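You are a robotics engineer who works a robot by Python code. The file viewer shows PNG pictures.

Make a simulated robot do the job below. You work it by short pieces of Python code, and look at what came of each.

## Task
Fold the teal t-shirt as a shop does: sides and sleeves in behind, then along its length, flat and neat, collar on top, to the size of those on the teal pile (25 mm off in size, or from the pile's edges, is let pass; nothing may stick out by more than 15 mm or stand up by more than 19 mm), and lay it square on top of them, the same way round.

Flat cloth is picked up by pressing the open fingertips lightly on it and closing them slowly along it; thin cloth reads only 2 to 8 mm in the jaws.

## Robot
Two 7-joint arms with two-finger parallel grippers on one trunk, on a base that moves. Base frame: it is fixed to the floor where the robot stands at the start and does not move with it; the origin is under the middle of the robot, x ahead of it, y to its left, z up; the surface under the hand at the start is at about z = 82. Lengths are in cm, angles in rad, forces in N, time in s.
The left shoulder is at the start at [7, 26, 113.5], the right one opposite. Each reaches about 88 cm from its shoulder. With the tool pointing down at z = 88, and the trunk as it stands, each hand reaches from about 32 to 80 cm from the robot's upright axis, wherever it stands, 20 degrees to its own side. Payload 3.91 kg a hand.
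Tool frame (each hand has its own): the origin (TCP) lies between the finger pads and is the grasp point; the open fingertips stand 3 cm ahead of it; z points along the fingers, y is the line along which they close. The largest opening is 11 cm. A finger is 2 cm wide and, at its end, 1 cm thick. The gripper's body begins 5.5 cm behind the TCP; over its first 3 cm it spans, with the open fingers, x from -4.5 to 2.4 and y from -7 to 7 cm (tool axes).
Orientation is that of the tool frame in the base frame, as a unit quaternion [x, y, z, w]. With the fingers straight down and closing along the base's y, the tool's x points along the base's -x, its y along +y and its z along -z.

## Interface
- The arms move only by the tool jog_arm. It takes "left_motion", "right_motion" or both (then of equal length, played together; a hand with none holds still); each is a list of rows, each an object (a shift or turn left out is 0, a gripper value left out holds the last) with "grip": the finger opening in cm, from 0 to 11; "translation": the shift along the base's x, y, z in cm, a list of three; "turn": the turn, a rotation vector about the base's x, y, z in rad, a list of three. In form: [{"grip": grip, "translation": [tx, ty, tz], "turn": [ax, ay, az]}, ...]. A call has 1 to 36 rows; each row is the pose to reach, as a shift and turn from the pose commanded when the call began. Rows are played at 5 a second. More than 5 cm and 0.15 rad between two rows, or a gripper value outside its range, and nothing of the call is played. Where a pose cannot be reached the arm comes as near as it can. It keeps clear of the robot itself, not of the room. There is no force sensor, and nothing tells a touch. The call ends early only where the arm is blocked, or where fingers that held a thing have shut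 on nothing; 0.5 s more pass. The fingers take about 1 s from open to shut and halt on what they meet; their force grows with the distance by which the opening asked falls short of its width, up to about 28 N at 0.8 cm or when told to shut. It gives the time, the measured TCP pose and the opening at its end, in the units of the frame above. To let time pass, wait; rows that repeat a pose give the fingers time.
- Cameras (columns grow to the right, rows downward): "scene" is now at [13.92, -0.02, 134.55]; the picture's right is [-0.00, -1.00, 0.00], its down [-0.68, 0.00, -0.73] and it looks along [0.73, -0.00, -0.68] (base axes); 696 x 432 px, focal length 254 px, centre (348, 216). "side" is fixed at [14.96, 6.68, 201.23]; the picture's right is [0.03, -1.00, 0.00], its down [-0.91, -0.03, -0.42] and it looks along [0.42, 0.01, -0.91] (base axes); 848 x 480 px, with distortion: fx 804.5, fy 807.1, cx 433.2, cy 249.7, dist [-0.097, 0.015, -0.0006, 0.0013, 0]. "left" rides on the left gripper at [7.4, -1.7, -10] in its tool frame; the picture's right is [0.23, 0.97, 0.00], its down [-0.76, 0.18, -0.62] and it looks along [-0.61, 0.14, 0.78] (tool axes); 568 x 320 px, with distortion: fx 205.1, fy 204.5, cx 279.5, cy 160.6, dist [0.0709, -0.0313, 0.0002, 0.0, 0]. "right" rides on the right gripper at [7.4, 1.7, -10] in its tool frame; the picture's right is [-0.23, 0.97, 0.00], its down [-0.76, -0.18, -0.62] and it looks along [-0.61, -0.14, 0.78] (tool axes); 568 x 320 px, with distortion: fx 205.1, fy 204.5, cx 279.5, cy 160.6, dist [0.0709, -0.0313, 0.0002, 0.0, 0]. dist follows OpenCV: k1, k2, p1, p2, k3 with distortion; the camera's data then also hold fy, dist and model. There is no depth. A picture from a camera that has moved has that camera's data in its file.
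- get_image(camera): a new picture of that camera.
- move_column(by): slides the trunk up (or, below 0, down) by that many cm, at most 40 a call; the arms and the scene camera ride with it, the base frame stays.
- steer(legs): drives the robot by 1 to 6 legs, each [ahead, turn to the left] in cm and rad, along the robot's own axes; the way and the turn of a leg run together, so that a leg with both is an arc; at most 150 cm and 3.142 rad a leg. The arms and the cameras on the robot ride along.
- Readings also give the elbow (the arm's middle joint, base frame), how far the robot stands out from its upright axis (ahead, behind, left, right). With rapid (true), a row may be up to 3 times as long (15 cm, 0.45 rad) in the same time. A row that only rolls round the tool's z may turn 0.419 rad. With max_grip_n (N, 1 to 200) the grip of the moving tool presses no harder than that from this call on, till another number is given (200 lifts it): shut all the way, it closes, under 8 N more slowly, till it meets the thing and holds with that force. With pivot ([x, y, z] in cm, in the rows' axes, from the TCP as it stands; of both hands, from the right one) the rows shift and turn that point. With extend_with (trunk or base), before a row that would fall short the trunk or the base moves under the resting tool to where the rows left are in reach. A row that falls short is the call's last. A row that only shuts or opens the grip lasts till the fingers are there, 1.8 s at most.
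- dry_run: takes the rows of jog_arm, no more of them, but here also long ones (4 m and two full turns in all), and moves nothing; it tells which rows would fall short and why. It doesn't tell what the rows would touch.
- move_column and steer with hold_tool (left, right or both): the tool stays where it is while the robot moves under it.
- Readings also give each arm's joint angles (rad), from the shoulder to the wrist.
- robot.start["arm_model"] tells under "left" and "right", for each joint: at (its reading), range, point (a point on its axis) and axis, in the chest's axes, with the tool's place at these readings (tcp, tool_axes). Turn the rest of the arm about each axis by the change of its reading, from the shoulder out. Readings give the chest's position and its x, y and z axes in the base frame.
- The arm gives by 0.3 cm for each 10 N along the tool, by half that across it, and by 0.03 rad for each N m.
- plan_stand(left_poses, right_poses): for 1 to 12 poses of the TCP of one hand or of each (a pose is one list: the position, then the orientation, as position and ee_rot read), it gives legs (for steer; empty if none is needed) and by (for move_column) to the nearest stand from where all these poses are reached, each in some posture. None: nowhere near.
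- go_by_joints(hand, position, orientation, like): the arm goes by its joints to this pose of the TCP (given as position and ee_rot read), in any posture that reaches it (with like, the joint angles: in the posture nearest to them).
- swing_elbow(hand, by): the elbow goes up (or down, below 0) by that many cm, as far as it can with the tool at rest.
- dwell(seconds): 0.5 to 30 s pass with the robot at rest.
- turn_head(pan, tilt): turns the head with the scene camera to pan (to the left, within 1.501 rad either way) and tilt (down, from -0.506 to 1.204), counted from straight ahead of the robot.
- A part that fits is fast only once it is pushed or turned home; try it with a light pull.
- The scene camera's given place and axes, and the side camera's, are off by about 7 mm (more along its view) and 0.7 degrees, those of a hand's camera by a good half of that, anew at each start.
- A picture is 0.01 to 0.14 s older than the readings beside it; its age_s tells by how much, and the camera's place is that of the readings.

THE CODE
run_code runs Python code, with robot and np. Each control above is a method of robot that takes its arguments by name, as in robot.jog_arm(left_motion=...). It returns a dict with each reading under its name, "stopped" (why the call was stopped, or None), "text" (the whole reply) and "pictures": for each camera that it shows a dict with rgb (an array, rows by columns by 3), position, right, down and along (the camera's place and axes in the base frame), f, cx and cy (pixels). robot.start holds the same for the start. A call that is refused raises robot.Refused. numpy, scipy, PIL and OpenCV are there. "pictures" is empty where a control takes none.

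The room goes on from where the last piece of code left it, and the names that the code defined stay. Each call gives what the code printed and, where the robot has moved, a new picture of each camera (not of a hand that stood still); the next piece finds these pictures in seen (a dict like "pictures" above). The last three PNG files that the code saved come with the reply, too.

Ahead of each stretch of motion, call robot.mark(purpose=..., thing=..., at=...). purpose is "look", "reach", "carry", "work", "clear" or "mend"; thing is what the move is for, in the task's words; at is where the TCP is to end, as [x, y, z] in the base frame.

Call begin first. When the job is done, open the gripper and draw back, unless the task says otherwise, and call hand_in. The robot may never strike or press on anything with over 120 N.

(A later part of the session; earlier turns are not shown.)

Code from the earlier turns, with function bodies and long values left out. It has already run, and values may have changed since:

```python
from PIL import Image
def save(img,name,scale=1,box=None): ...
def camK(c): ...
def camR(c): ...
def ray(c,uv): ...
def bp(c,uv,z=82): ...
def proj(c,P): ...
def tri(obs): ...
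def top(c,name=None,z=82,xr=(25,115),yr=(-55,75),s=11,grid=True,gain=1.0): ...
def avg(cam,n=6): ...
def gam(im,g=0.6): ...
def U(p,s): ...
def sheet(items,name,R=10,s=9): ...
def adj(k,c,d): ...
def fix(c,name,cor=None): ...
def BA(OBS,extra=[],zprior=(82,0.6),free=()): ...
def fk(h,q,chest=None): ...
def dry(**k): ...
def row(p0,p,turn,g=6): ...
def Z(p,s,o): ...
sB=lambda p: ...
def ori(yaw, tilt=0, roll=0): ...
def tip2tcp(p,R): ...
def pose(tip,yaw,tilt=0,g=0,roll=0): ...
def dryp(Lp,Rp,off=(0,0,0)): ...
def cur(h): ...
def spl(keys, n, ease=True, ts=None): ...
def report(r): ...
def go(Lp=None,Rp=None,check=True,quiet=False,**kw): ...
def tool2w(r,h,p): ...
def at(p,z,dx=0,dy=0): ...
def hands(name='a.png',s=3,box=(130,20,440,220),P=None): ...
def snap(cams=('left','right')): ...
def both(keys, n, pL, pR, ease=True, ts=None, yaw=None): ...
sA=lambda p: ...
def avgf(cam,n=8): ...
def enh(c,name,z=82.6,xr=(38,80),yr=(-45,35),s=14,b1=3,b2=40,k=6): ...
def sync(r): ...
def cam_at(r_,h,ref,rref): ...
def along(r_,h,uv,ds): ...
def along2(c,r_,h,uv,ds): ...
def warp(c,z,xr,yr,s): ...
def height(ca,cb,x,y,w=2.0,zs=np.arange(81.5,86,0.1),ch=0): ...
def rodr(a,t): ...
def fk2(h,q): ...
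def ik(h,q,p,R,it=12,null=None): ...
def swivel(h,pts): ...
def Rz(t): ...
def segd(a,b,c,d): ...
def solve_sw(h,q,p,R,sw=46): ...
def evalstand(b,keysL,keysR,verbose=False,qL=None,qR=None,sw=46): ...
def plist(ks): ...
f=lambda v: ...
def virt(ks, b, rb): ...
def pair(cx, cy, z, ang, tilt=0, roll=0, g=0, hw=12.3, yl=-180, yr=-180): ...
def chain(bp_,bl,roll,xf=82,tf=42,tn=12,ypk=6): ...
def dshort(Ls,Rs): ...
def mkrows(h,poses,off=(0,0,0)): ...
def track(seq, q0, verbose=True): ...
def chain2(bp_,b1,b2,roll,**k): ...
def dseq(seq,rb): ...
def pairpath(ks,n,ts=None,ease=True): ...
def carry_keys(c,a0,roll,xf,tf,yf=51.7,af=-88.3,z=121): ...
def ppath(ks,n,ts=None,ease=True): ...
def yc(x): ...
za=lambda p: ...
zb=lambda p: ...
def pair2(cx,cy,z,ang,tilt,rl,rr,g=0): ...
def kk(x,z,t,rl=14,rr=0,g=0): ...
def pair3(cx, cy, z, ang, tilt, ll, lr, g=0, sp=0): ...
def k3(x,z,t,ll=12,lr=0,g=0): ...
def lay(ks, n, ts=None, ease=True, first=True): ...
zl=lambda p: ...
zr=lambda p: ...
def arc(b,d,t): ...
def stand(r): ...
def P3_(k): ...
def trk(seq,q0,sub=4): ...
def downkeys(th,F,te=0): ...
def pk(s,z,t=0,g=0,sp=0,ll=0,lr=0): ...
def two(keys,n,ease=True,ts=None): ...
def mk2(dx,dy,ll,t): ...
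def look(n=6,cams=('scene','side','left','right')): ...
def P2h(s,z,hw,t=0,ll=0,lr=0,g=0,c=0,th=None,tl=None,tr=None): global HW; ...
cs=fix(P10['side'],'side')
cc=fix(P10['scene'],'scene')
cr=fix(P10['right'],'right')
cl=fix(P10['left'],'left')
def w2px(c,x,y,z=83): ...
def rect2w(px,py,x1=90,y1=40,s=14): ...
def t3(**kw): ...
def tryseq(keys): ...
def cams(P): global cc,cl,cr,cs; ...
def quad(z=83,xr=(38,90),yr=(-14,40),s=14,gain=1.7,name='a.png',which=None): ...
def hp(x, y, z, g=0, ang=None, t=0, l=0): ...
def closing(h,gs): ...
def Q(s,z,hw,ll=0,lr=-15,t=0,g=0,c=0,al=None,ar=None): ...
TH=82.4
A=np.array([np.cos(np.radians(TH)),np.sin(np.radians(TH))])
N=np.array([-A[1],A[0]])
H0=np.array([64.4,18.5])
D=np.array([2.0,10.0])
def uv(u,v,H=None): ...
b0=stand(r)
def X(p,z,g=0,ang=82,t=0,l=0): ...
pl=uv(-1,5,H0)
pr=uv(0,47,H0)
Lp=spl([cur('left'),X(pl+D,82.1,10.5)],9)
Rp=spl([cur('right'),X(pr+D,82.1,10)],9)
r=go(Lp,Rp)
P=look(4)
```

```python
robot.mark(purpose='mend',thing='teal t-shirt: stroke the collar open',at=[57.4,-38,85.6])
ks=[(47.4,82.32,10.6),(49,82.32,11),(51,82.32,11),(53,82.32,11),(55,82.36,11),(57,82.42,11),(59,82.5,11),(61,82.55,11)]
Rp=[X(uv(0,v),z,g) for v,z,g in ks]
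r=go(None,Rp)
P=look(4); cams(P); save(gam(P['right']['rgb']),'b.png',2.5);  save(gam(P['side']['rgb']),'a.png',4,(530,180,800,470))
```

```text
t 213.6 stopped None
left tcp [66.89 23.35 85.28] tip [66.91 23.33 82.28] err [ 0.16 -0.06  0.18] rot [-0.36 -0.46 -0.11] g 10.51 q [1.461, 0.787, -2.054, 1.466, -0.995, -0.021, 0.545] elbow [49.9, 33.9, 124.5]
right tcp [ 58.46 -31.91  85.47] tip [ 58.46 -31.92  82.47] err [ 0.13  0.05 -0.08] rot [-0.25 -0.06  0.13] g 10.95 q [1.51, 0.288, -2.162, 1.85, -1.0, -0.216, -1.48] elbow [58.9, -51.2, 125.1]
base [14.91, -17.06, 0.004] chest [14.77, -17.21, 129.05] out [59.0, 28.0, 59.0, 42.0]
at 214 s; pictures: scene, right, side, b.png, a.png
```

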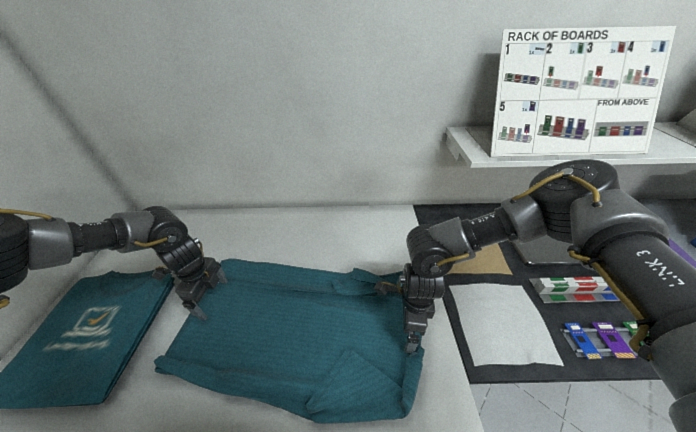

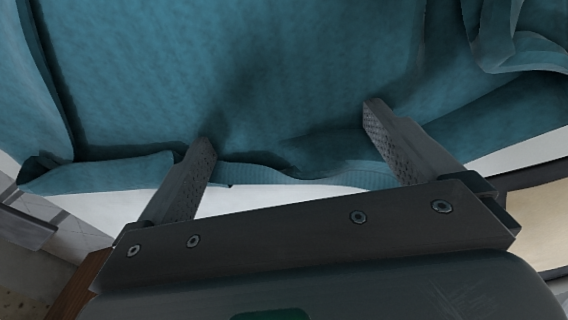

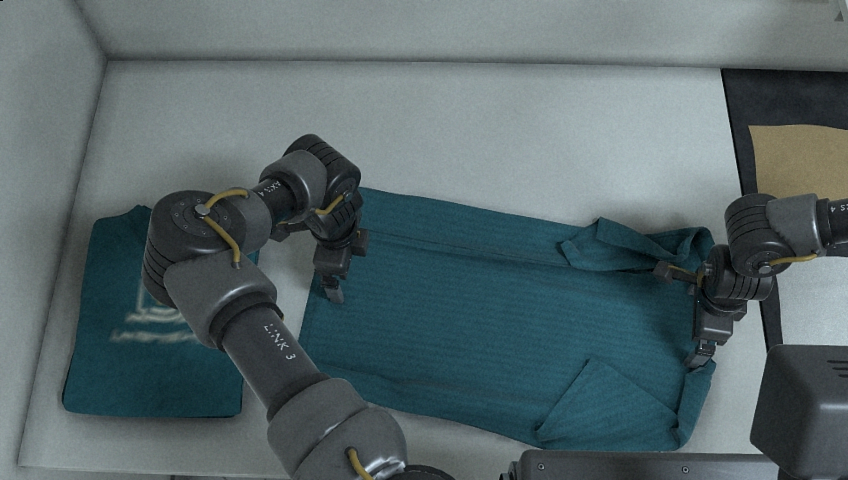

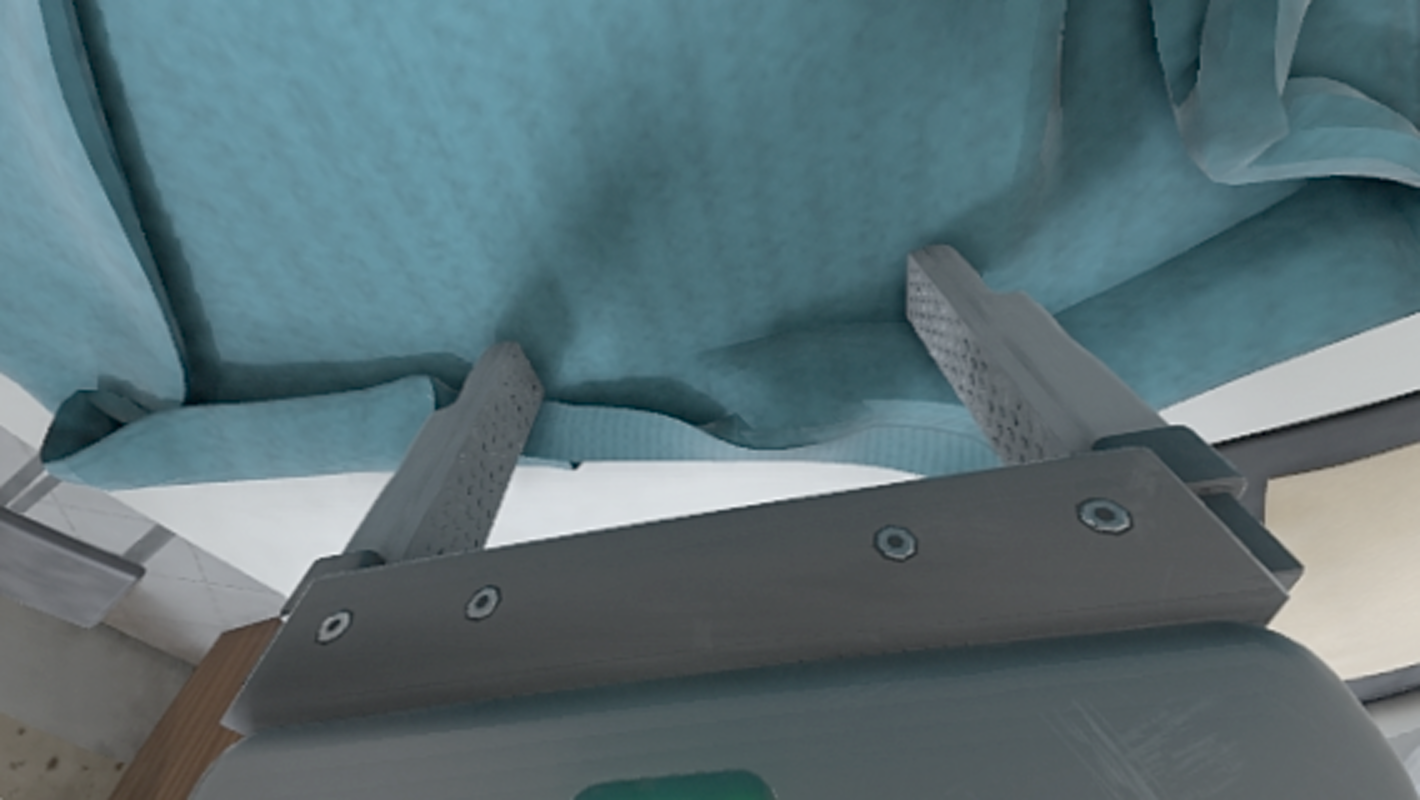

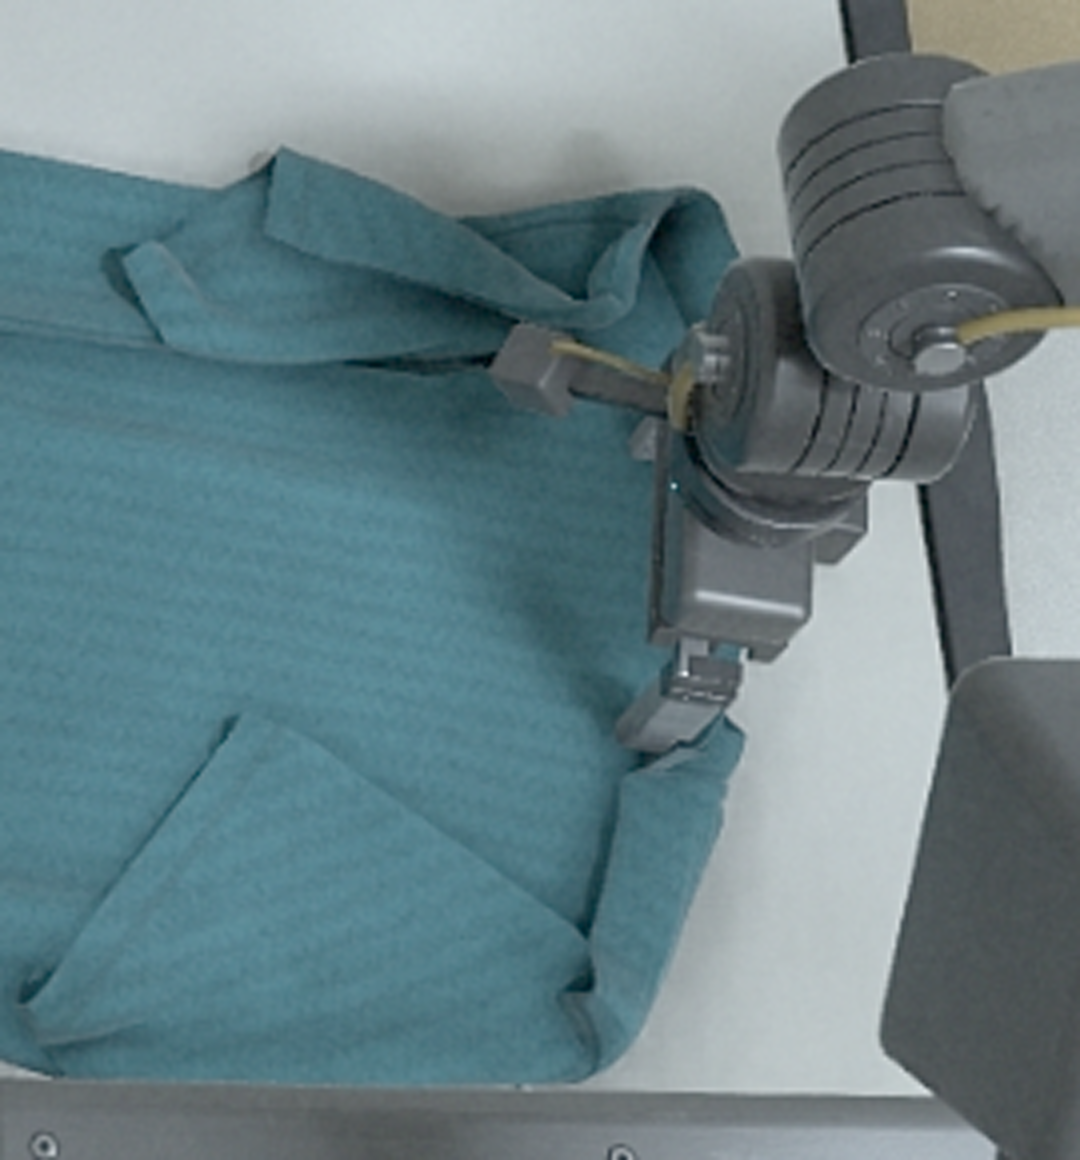

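```python
ks=[(63,82.55),(65,82.55),(67,82.6),(69,82.8),(70.3,84),(70,86.5)]
Rp=[X(uv(0.3,v),z,11) for v,z in ks]+spl([X(uv(0.3,70),86.5,11),X(uv(2,62),93,8)],4)
r=go(None,Rp)
P=look(4); cams(P); save(gam(P['right']['rgb']),'b.png',2.5);  save(gam(P['side']['rgb']),'a.png',4,(530,180,800,470));  save(gam(P['scene']['rgb']),'c.png',6,(290,250,470,432))
```

```text
t 217.0 stopped None
left tcp [66.89 23.34 85.29] tip [66.91 23.32 82.29] err [ 0.16 -0.07  0.19] rot [-0.36 -0.46 -0.03] g 10.51 q [1.461, 0.787, -2.054, 1.464, -0.995, -0.021, 0.545] elbow [49.9, 33.9, 124.5]
right tcp [ 56.43 -32.7   95.93] tip [ 56.44 -32.71  92.93] err [ 0.21 -0.01 -0.07] rot [-0.26 -0.23 -0.03] g 8.02 q [1.693, 0.363, -2.023, 2.122, -1.166, -0.112, -1.285] elbow [58.3, -53.8, 132.1]
base [14.91, -17.06, 0.004] chest [14.78, -17.25, 129.07] out [59.0, 28.0, 59.0, 44.0]
at 217 s; pictures: scene, right, side, b.png, a.png, c.png
```

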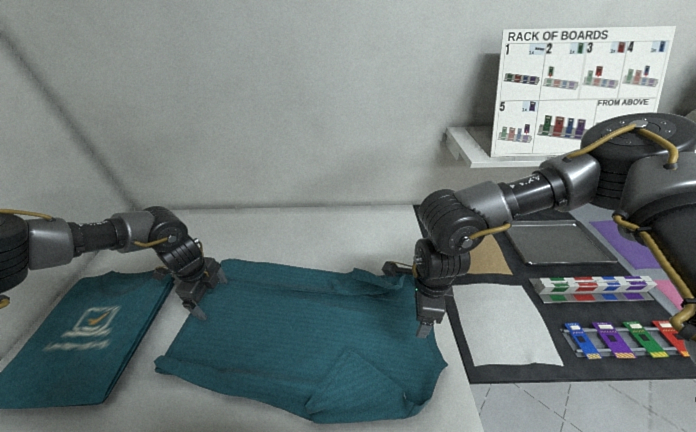

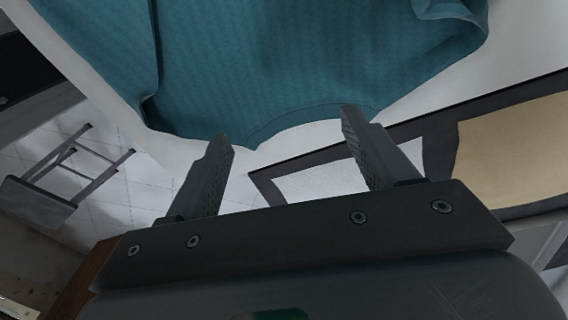

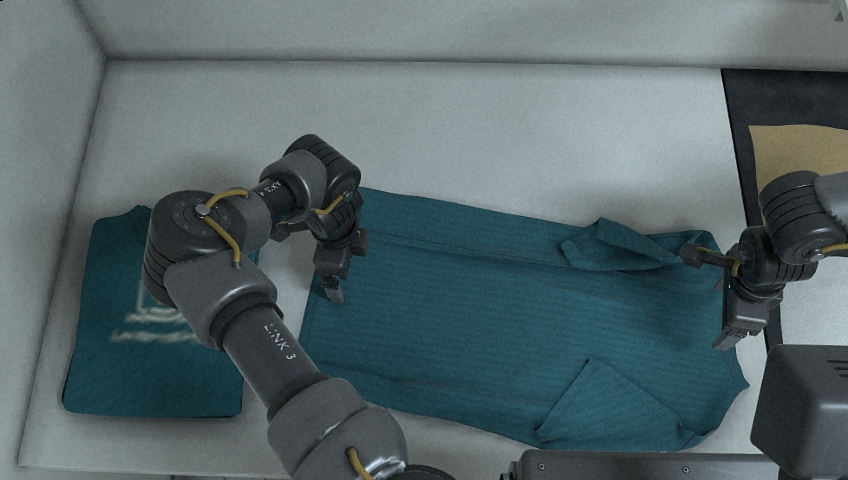

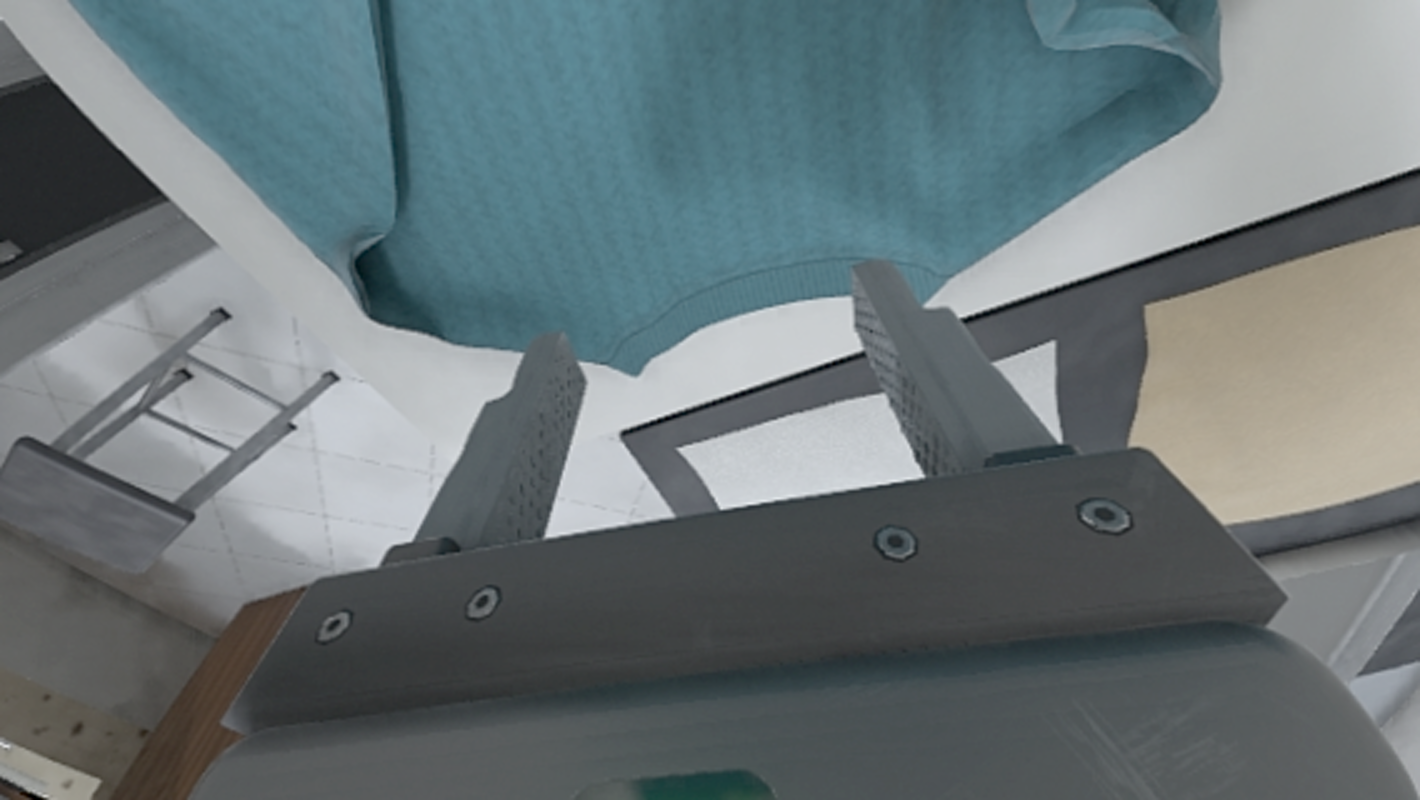

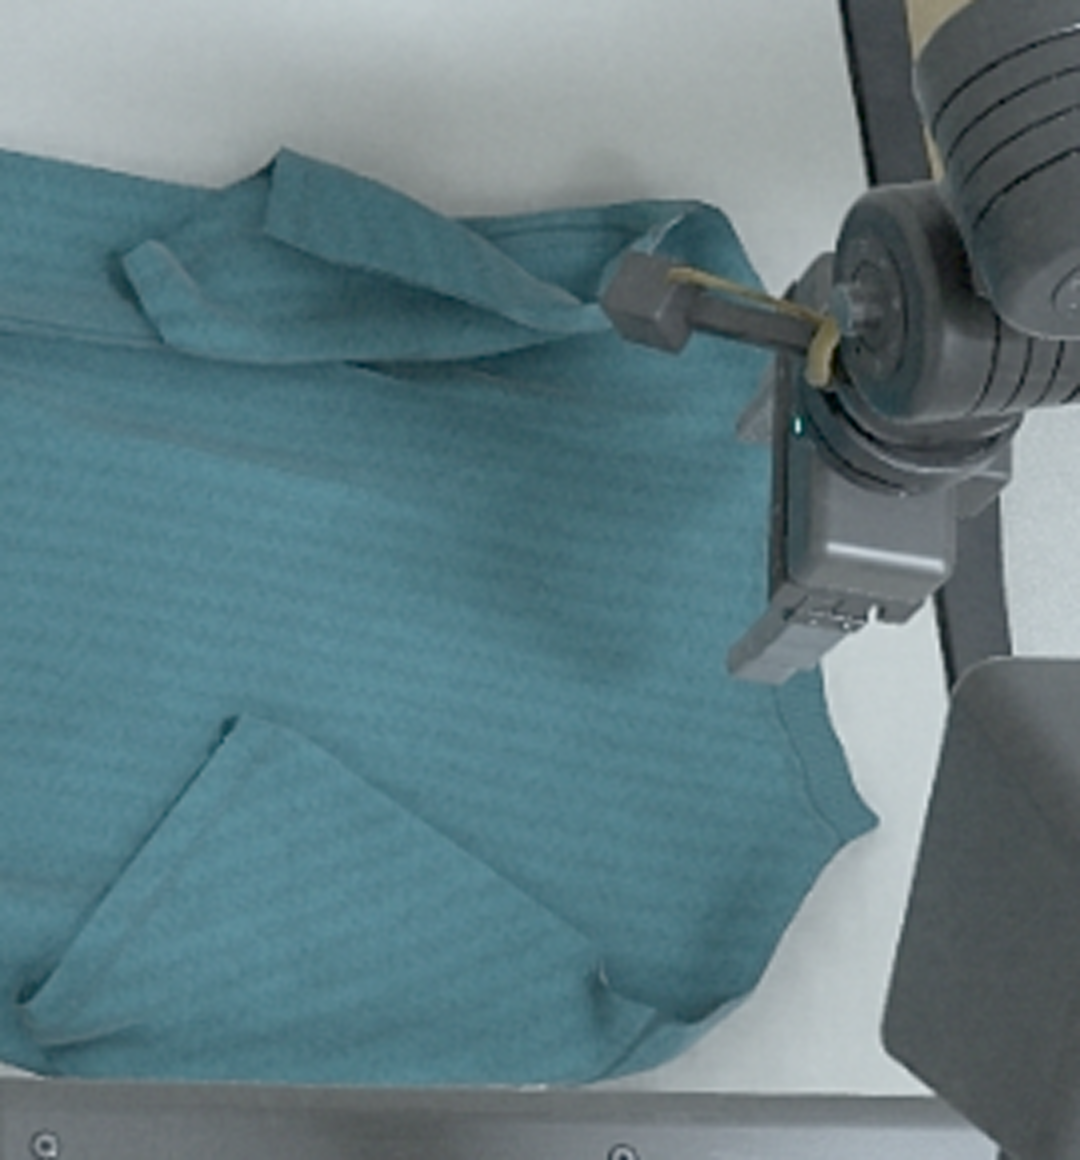

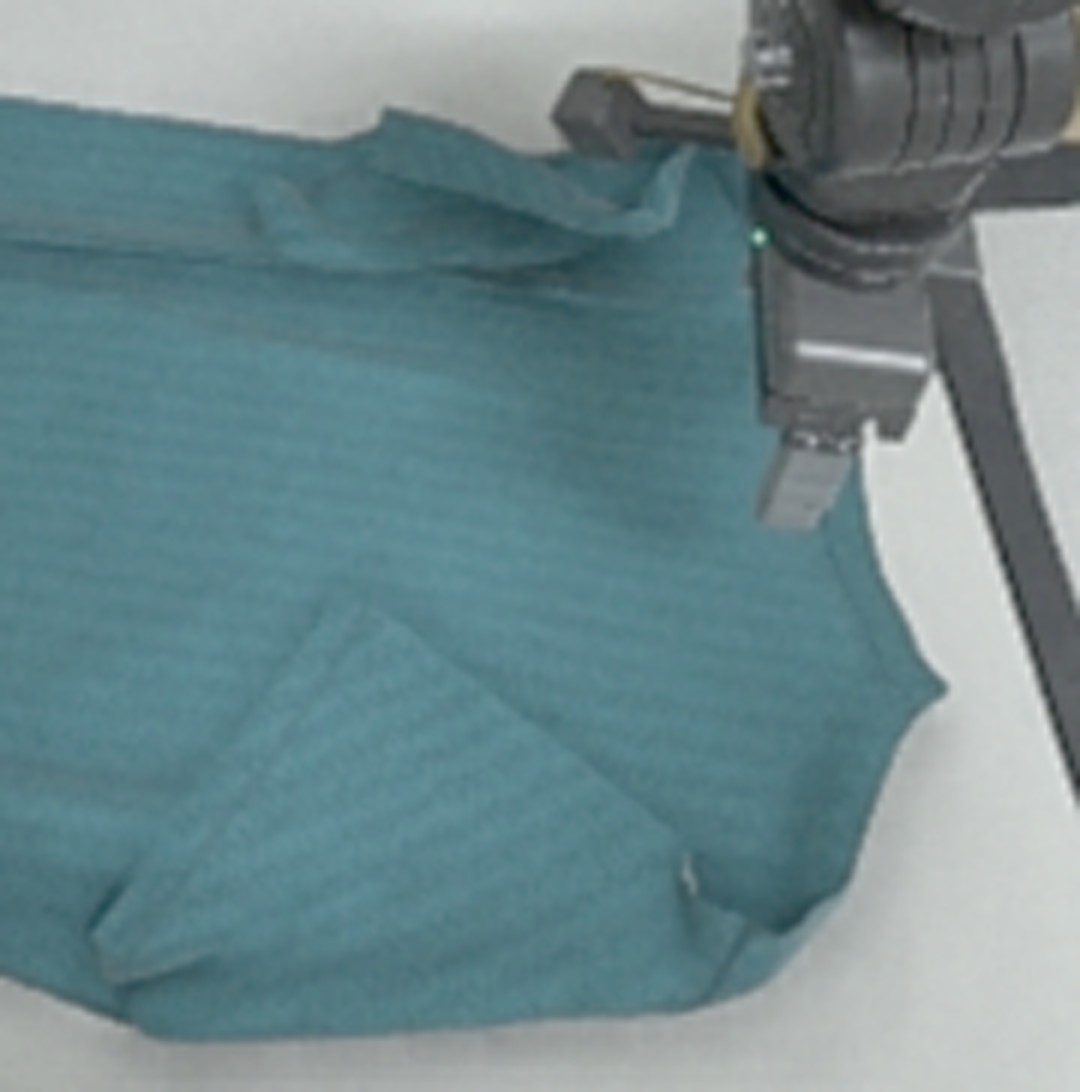

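```python
H=H0+D
ax=np.array([np.cos(np.radians(54.7)),np.sin(np.radians(54.7))]); E=np.array([50.15,-12.9])
cR=E-1.6*ax
robot.mark(purpose='mend',thing='teal t-shirt: take the near sleeve and the near hem corner',at=[cR[0],cR[1],85.3])
Rp=spl([cur('right'),X(cR+[0.5,-3],92,6.5,130),X(cR,86.5,5.6,144.7,t=1.5)],13)
Lp=spl([cur('left'),X(pl+D+[-1,0.3],86,9.5),X((56,28.5),89,6),X((50.5,30),88,5)],13)
r=go(Lp,Rp)
P=look(5); cams(P); hands('a.png',s=3,box=(130,0,430,220),P=P)
Image.fromarray(np.hstack([gam(top(c,None,82.8,(36,60),(-26,-2),22,gain=1.25),0.7) for c in (cr,cs,cc)])).save('b.png')
Image.fromarray(np.hstack([gam(top(c,None,82.8,(38,62),(14,38),22,gain=1.25),0.7) for c in (cl,cs,cc)])).save('c.png')
```

```text
t 220.6 stopped None
left tcp [50.68 30.18 90.94] tip [50.69 30.17 87.94] err [ 0.18  0.18 -0.06] rot [-0.1  -0.24 -0.11] g 5.03 q [1.602, 1.274, -2.087, 2.044, -1.124, -0.208, 0.572] elbow [35.19, 44.3, 127.9]
right tcp [ 49.51 -14.07  89.46] tip [ 49.48 -14.14  86.46] err [ 0.24  0.07 -0.04] rot [-0.05 -0.34  0.14] g 5.78 q [1.553, -0.209, -2.063, 1.843, -1.117, -0.126, -2.066] elbow [58.3, -32.4, 127.0]
base [14.91, -17.06, 0.004] chest [14.85, -17.13, 129.05] out [50.0, 28.0, 69.0, 33.0]
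at 221 s; pictures: scene, right, left, side, a.png, b.png, c.png
```

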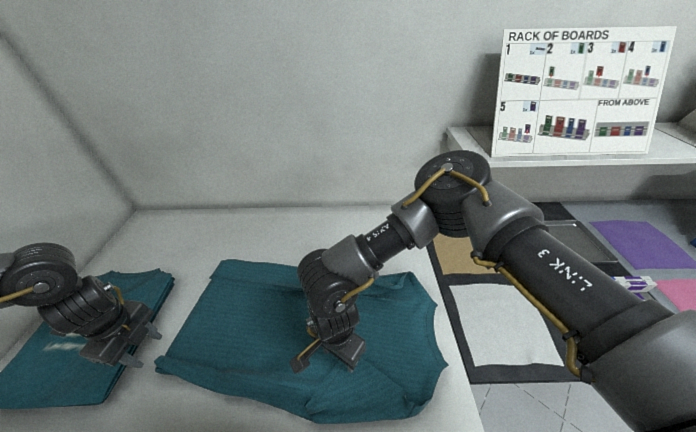

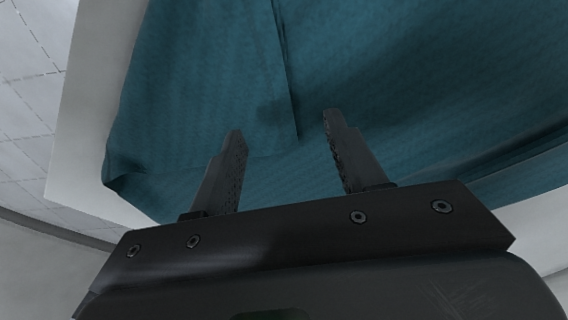

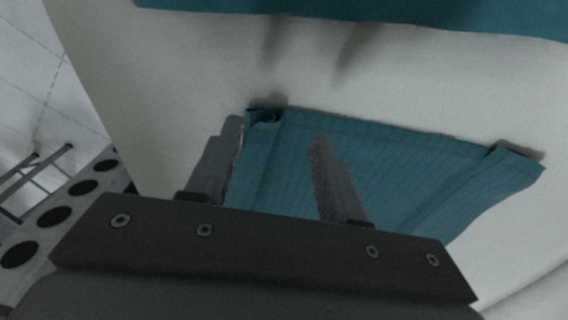

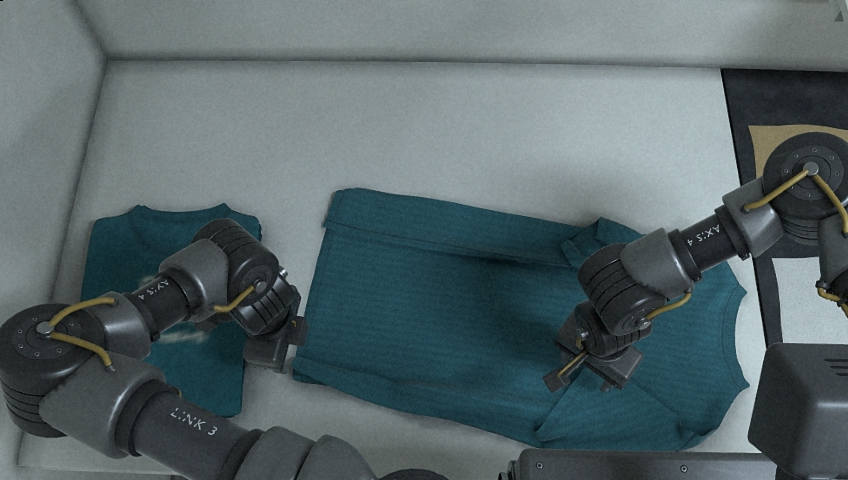

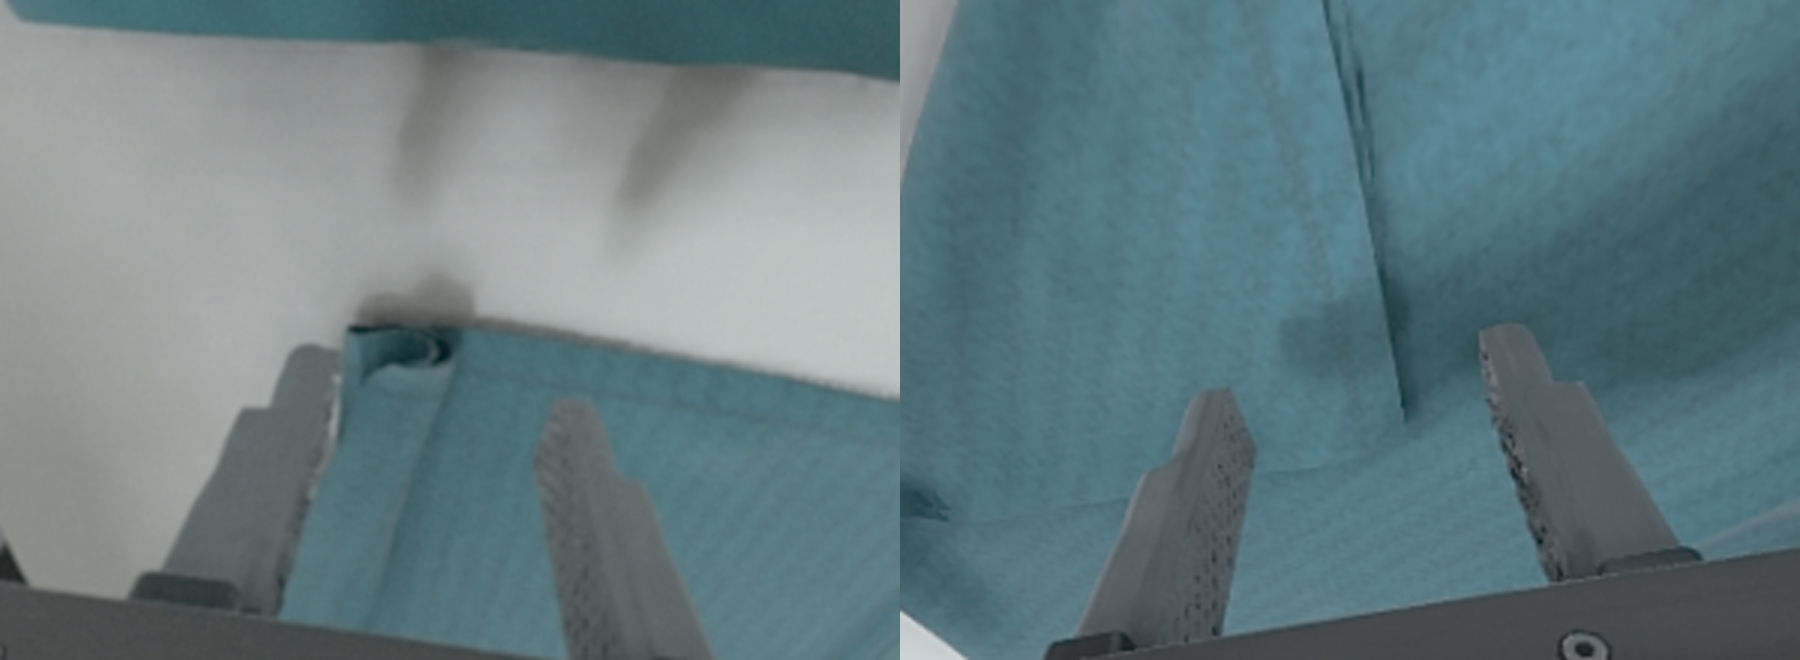

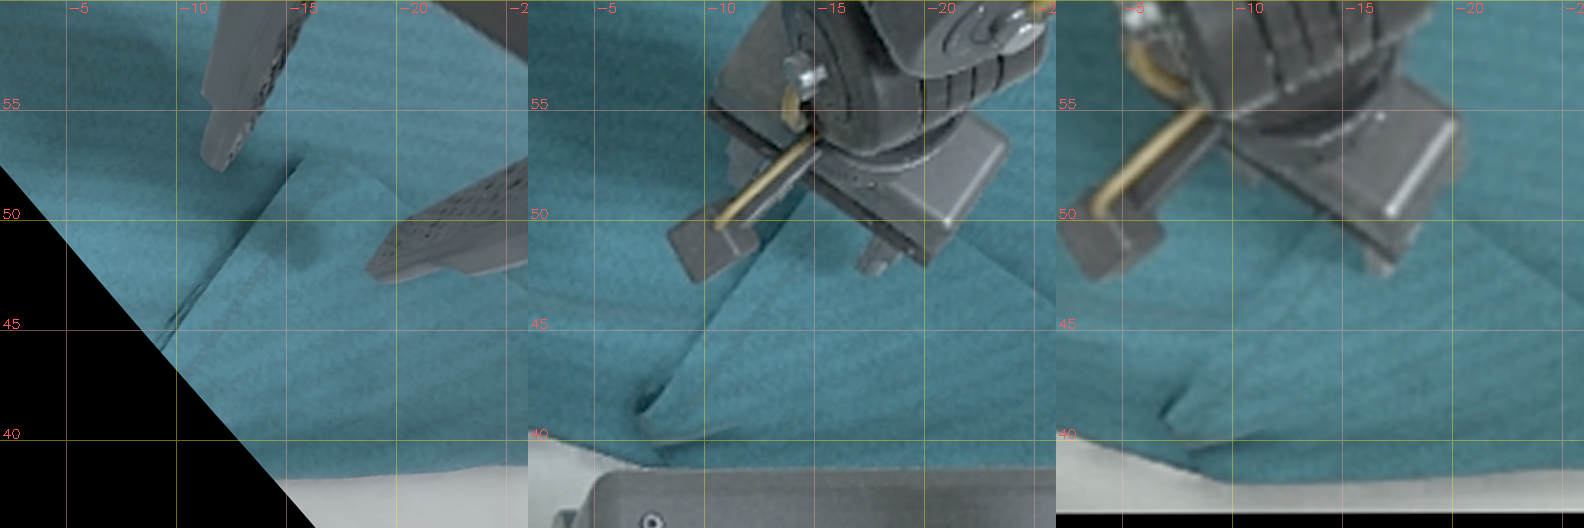

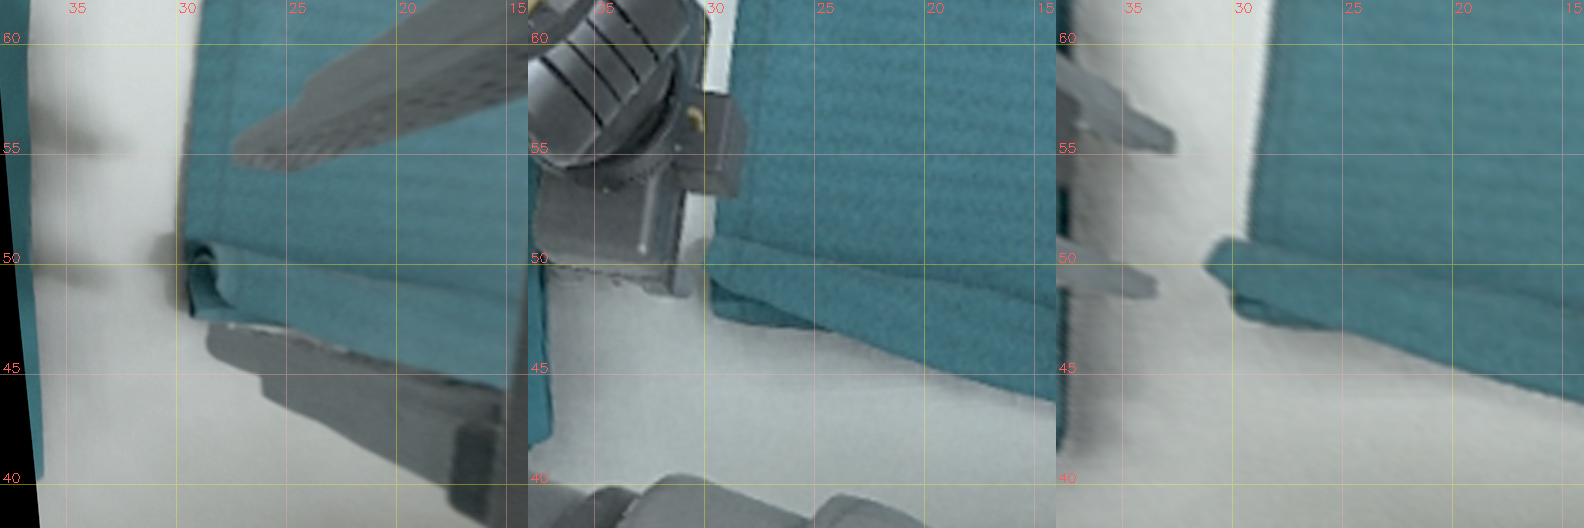

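```python
H=np.array([66.3,27.5])
def S(u,v): return H-v*A+u*N
E=np.array([50.3,-13.9]); cR=E-1.6*ax
Lp=spl([cur('left'),X(S(12,2.0),86.3,4.6),X(S(9.8,2.4),82.9,4.6)],6)+[X(S(u,2.4),z,4.6) for u,z in [(10.3,82.45),(12,82.42),(14,82.42),(16,82.42),(18,82.42),(19.7,82.42),(20.7,82.4),(20.9,82.1)]]
Rp=spl([cur('right'),X(cR,83.2,5.6,144.7,t=1.5)],6)+[X(cR,z,5.6,144.7,t=1.5) for z in [82.8,82.5,82.33]+[82.33]*5]
r=go(Lp,Rp)
P=look(5); cams(P); hands('a.png',s=3,box=(130,20,430,220),P=P); save(gam(P['side']['rgb']),'b.png',3,(230,250,720,480))
```

```text
t 223.9 stopped None
left tcp [45.48 27.97 85.29] tip [45.49 27.97 82.29] err [0.21 0.08 0.19] rot [-0.01 -0.16 -0.11] g 4.59 q [1.44, 1.265, -2.178, 2.11, -0.929, -0.386, 0.581] elbow [35.0, 44.3, 125.5]
right tcp [ 49.6  -15.09  85.4 ] tip [ 49.57 -15.16  82.4 ] err [0.18 0.05 0.07] rot [-0.02 -0.23  0.14] g 5.58 q [1.443, -0.182, -2.093, 1.775, -1.121, -0.201, -2.152] elbow [58.2, -33.5, 122.8]
base [14.92, -17.06, 0.004] chest [14.84, -17.2, 129.02] out [50.0, 28.0, 69.0, 33.0]
at 224 s; pictures: scene, right, left, side, a.png, b.png
```

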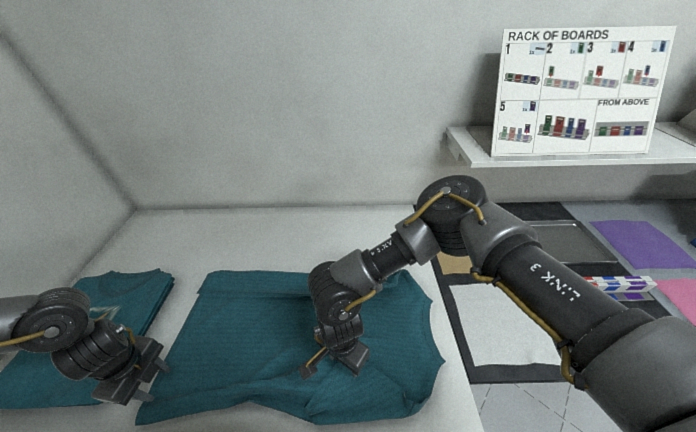

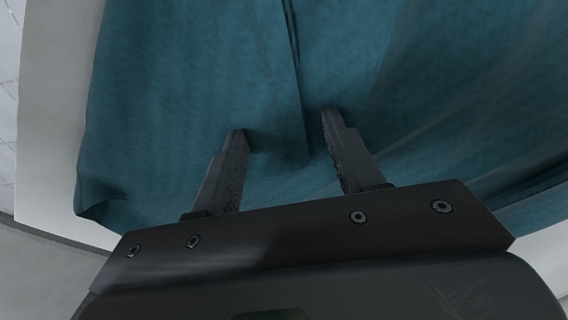

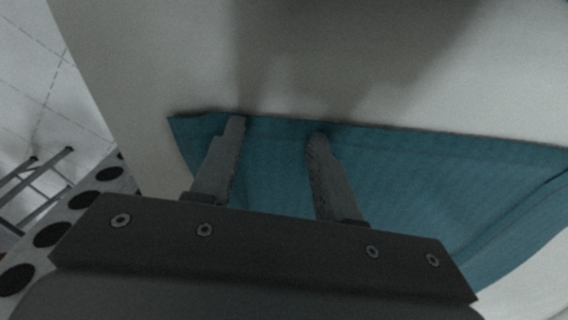

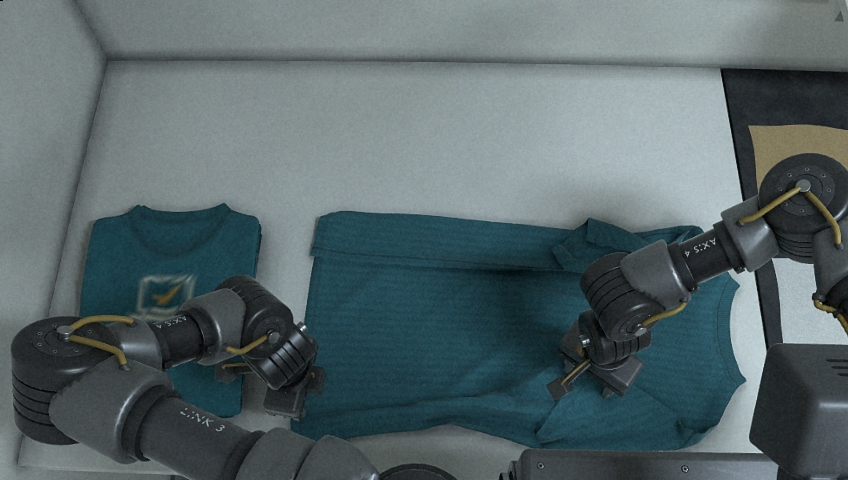

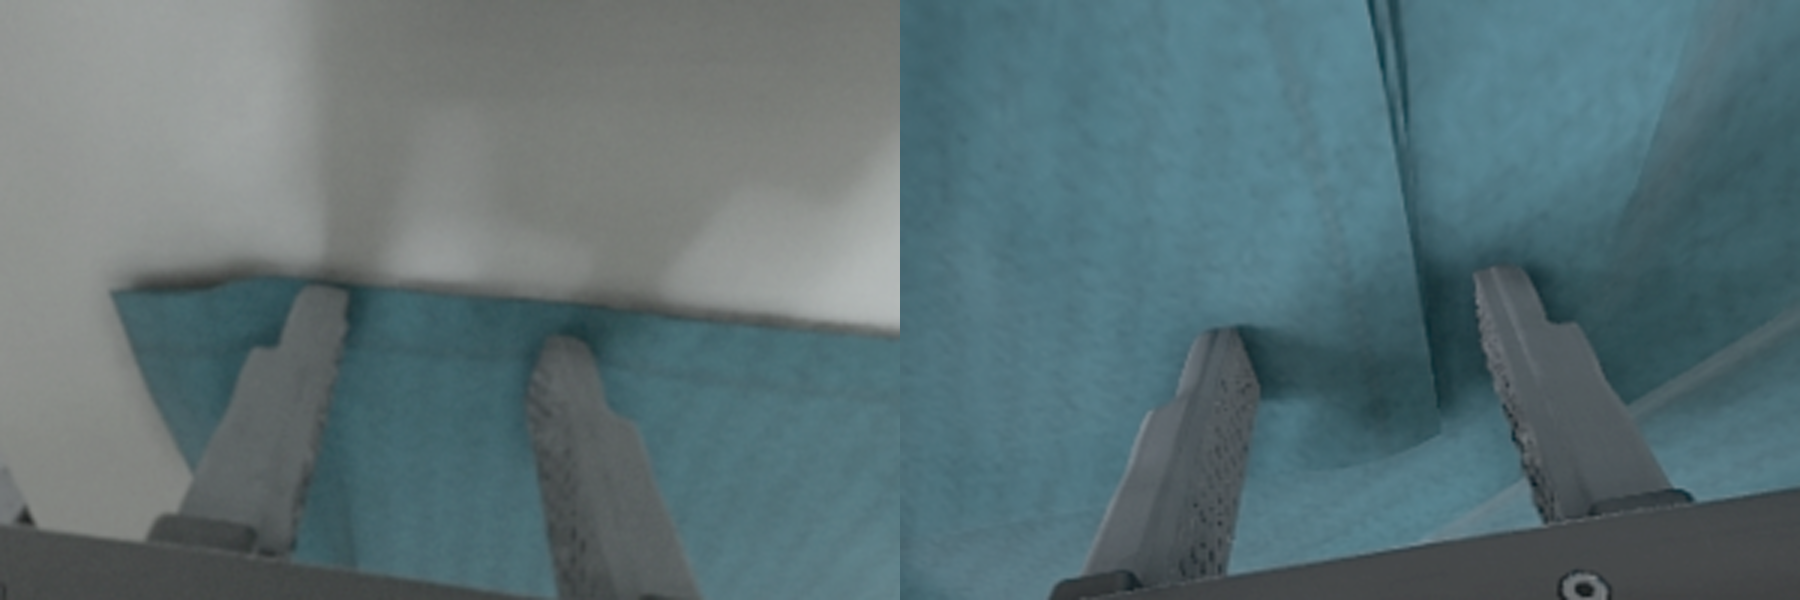

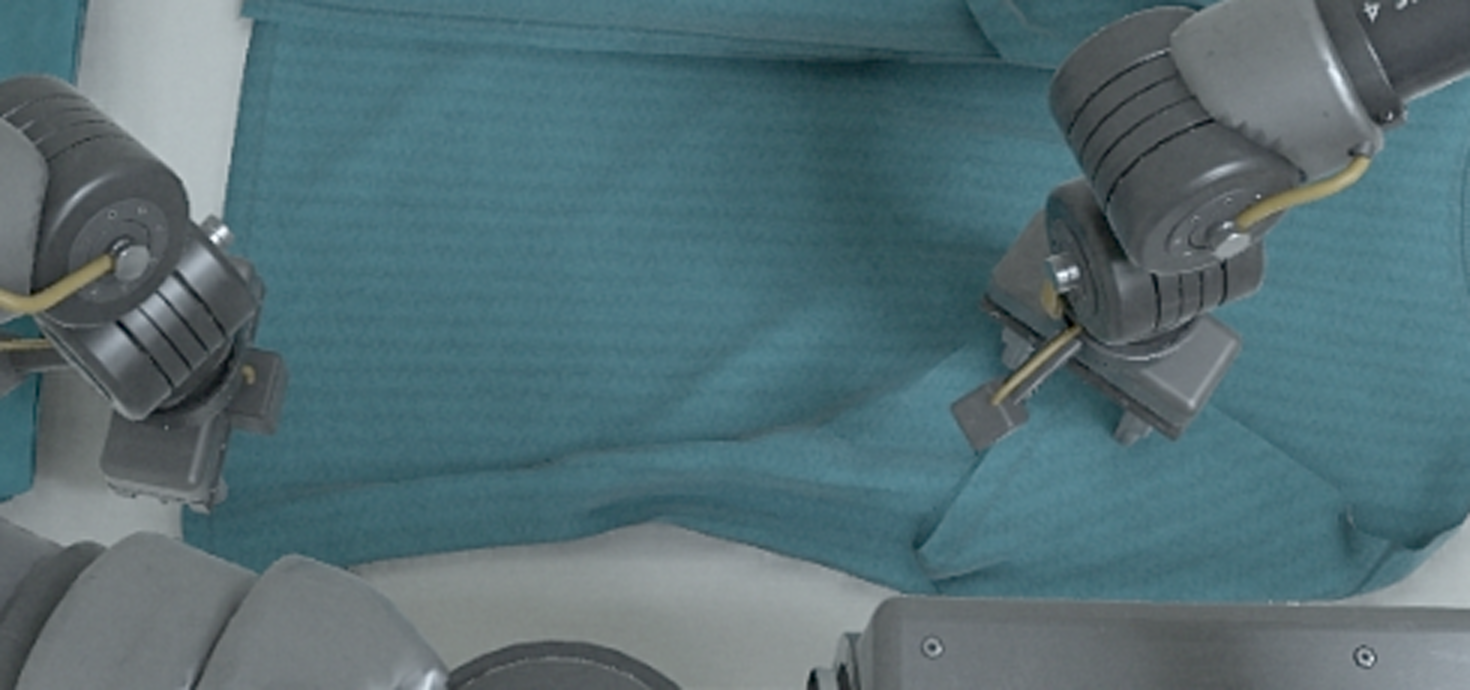

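```python
print(bp(cl,[(130+112/3,20+291/3),(130+900/3,20+340/3)],82.25))
p0=S(20.9,2.4); p1=p0+[4.0,0.3]; p2=p1+3.4*N+[0,-0.2]
Lp=spl([cur('left'),X(p1,82.1,4.6,77.5)],5)+[X(p1,82.9,4.6,78)]+spl([X(p1,82.9,4.6,78),X((p1+p2)/2,84,4.6,80),X(p2,83,4.6)],4)+[X(p2,82.4,4.6),X(p2,82.1,4.6)]
r=go(Lp,None)
P=look(5); cams(P); hands('a.png',s=3,box=(130,20,430,220),P=P); Image.fromarray(gam(top(cs,None,82.6,(32,88),(-44,36),17,gain=1.25),0.7)).save('b.png')
```

```text
[[37.87 28.38 82.25]
 [56.08 28.74 82.25]]
t 226.7 stopped None
left tcp [46.08 28.58 85.3 ] tip [46.09 28.58 82.3 ] err [0.18 0.15 0.2 ] rot [-0.01 -0.16 -0.28] g 4.62 q [1.422, 1.272, -2.142, 2.082, -0.941, -0.367, 0.553] elbow [34.7, 44.3, 125.4]
right tcp [ 49.58 -15.09  85.39] tip [ 49.55 -15.16  82.39] err [0.16 0.05 0.06] rot [-0.02 -0.23  0.14] g 5.58 q [1.443, -0.182, -2.093, 1.775, -1.121, -0.202, -2.152] elbow [58.2, -33.5, 122.8]
base [14.91, -17.06, 0.004] chest [14.79, -17.21, 129.02] out [50.0, 28.0, 69.0, 33.0]
at 227 s; pictures: scene, left, side, a.png, b.png
```

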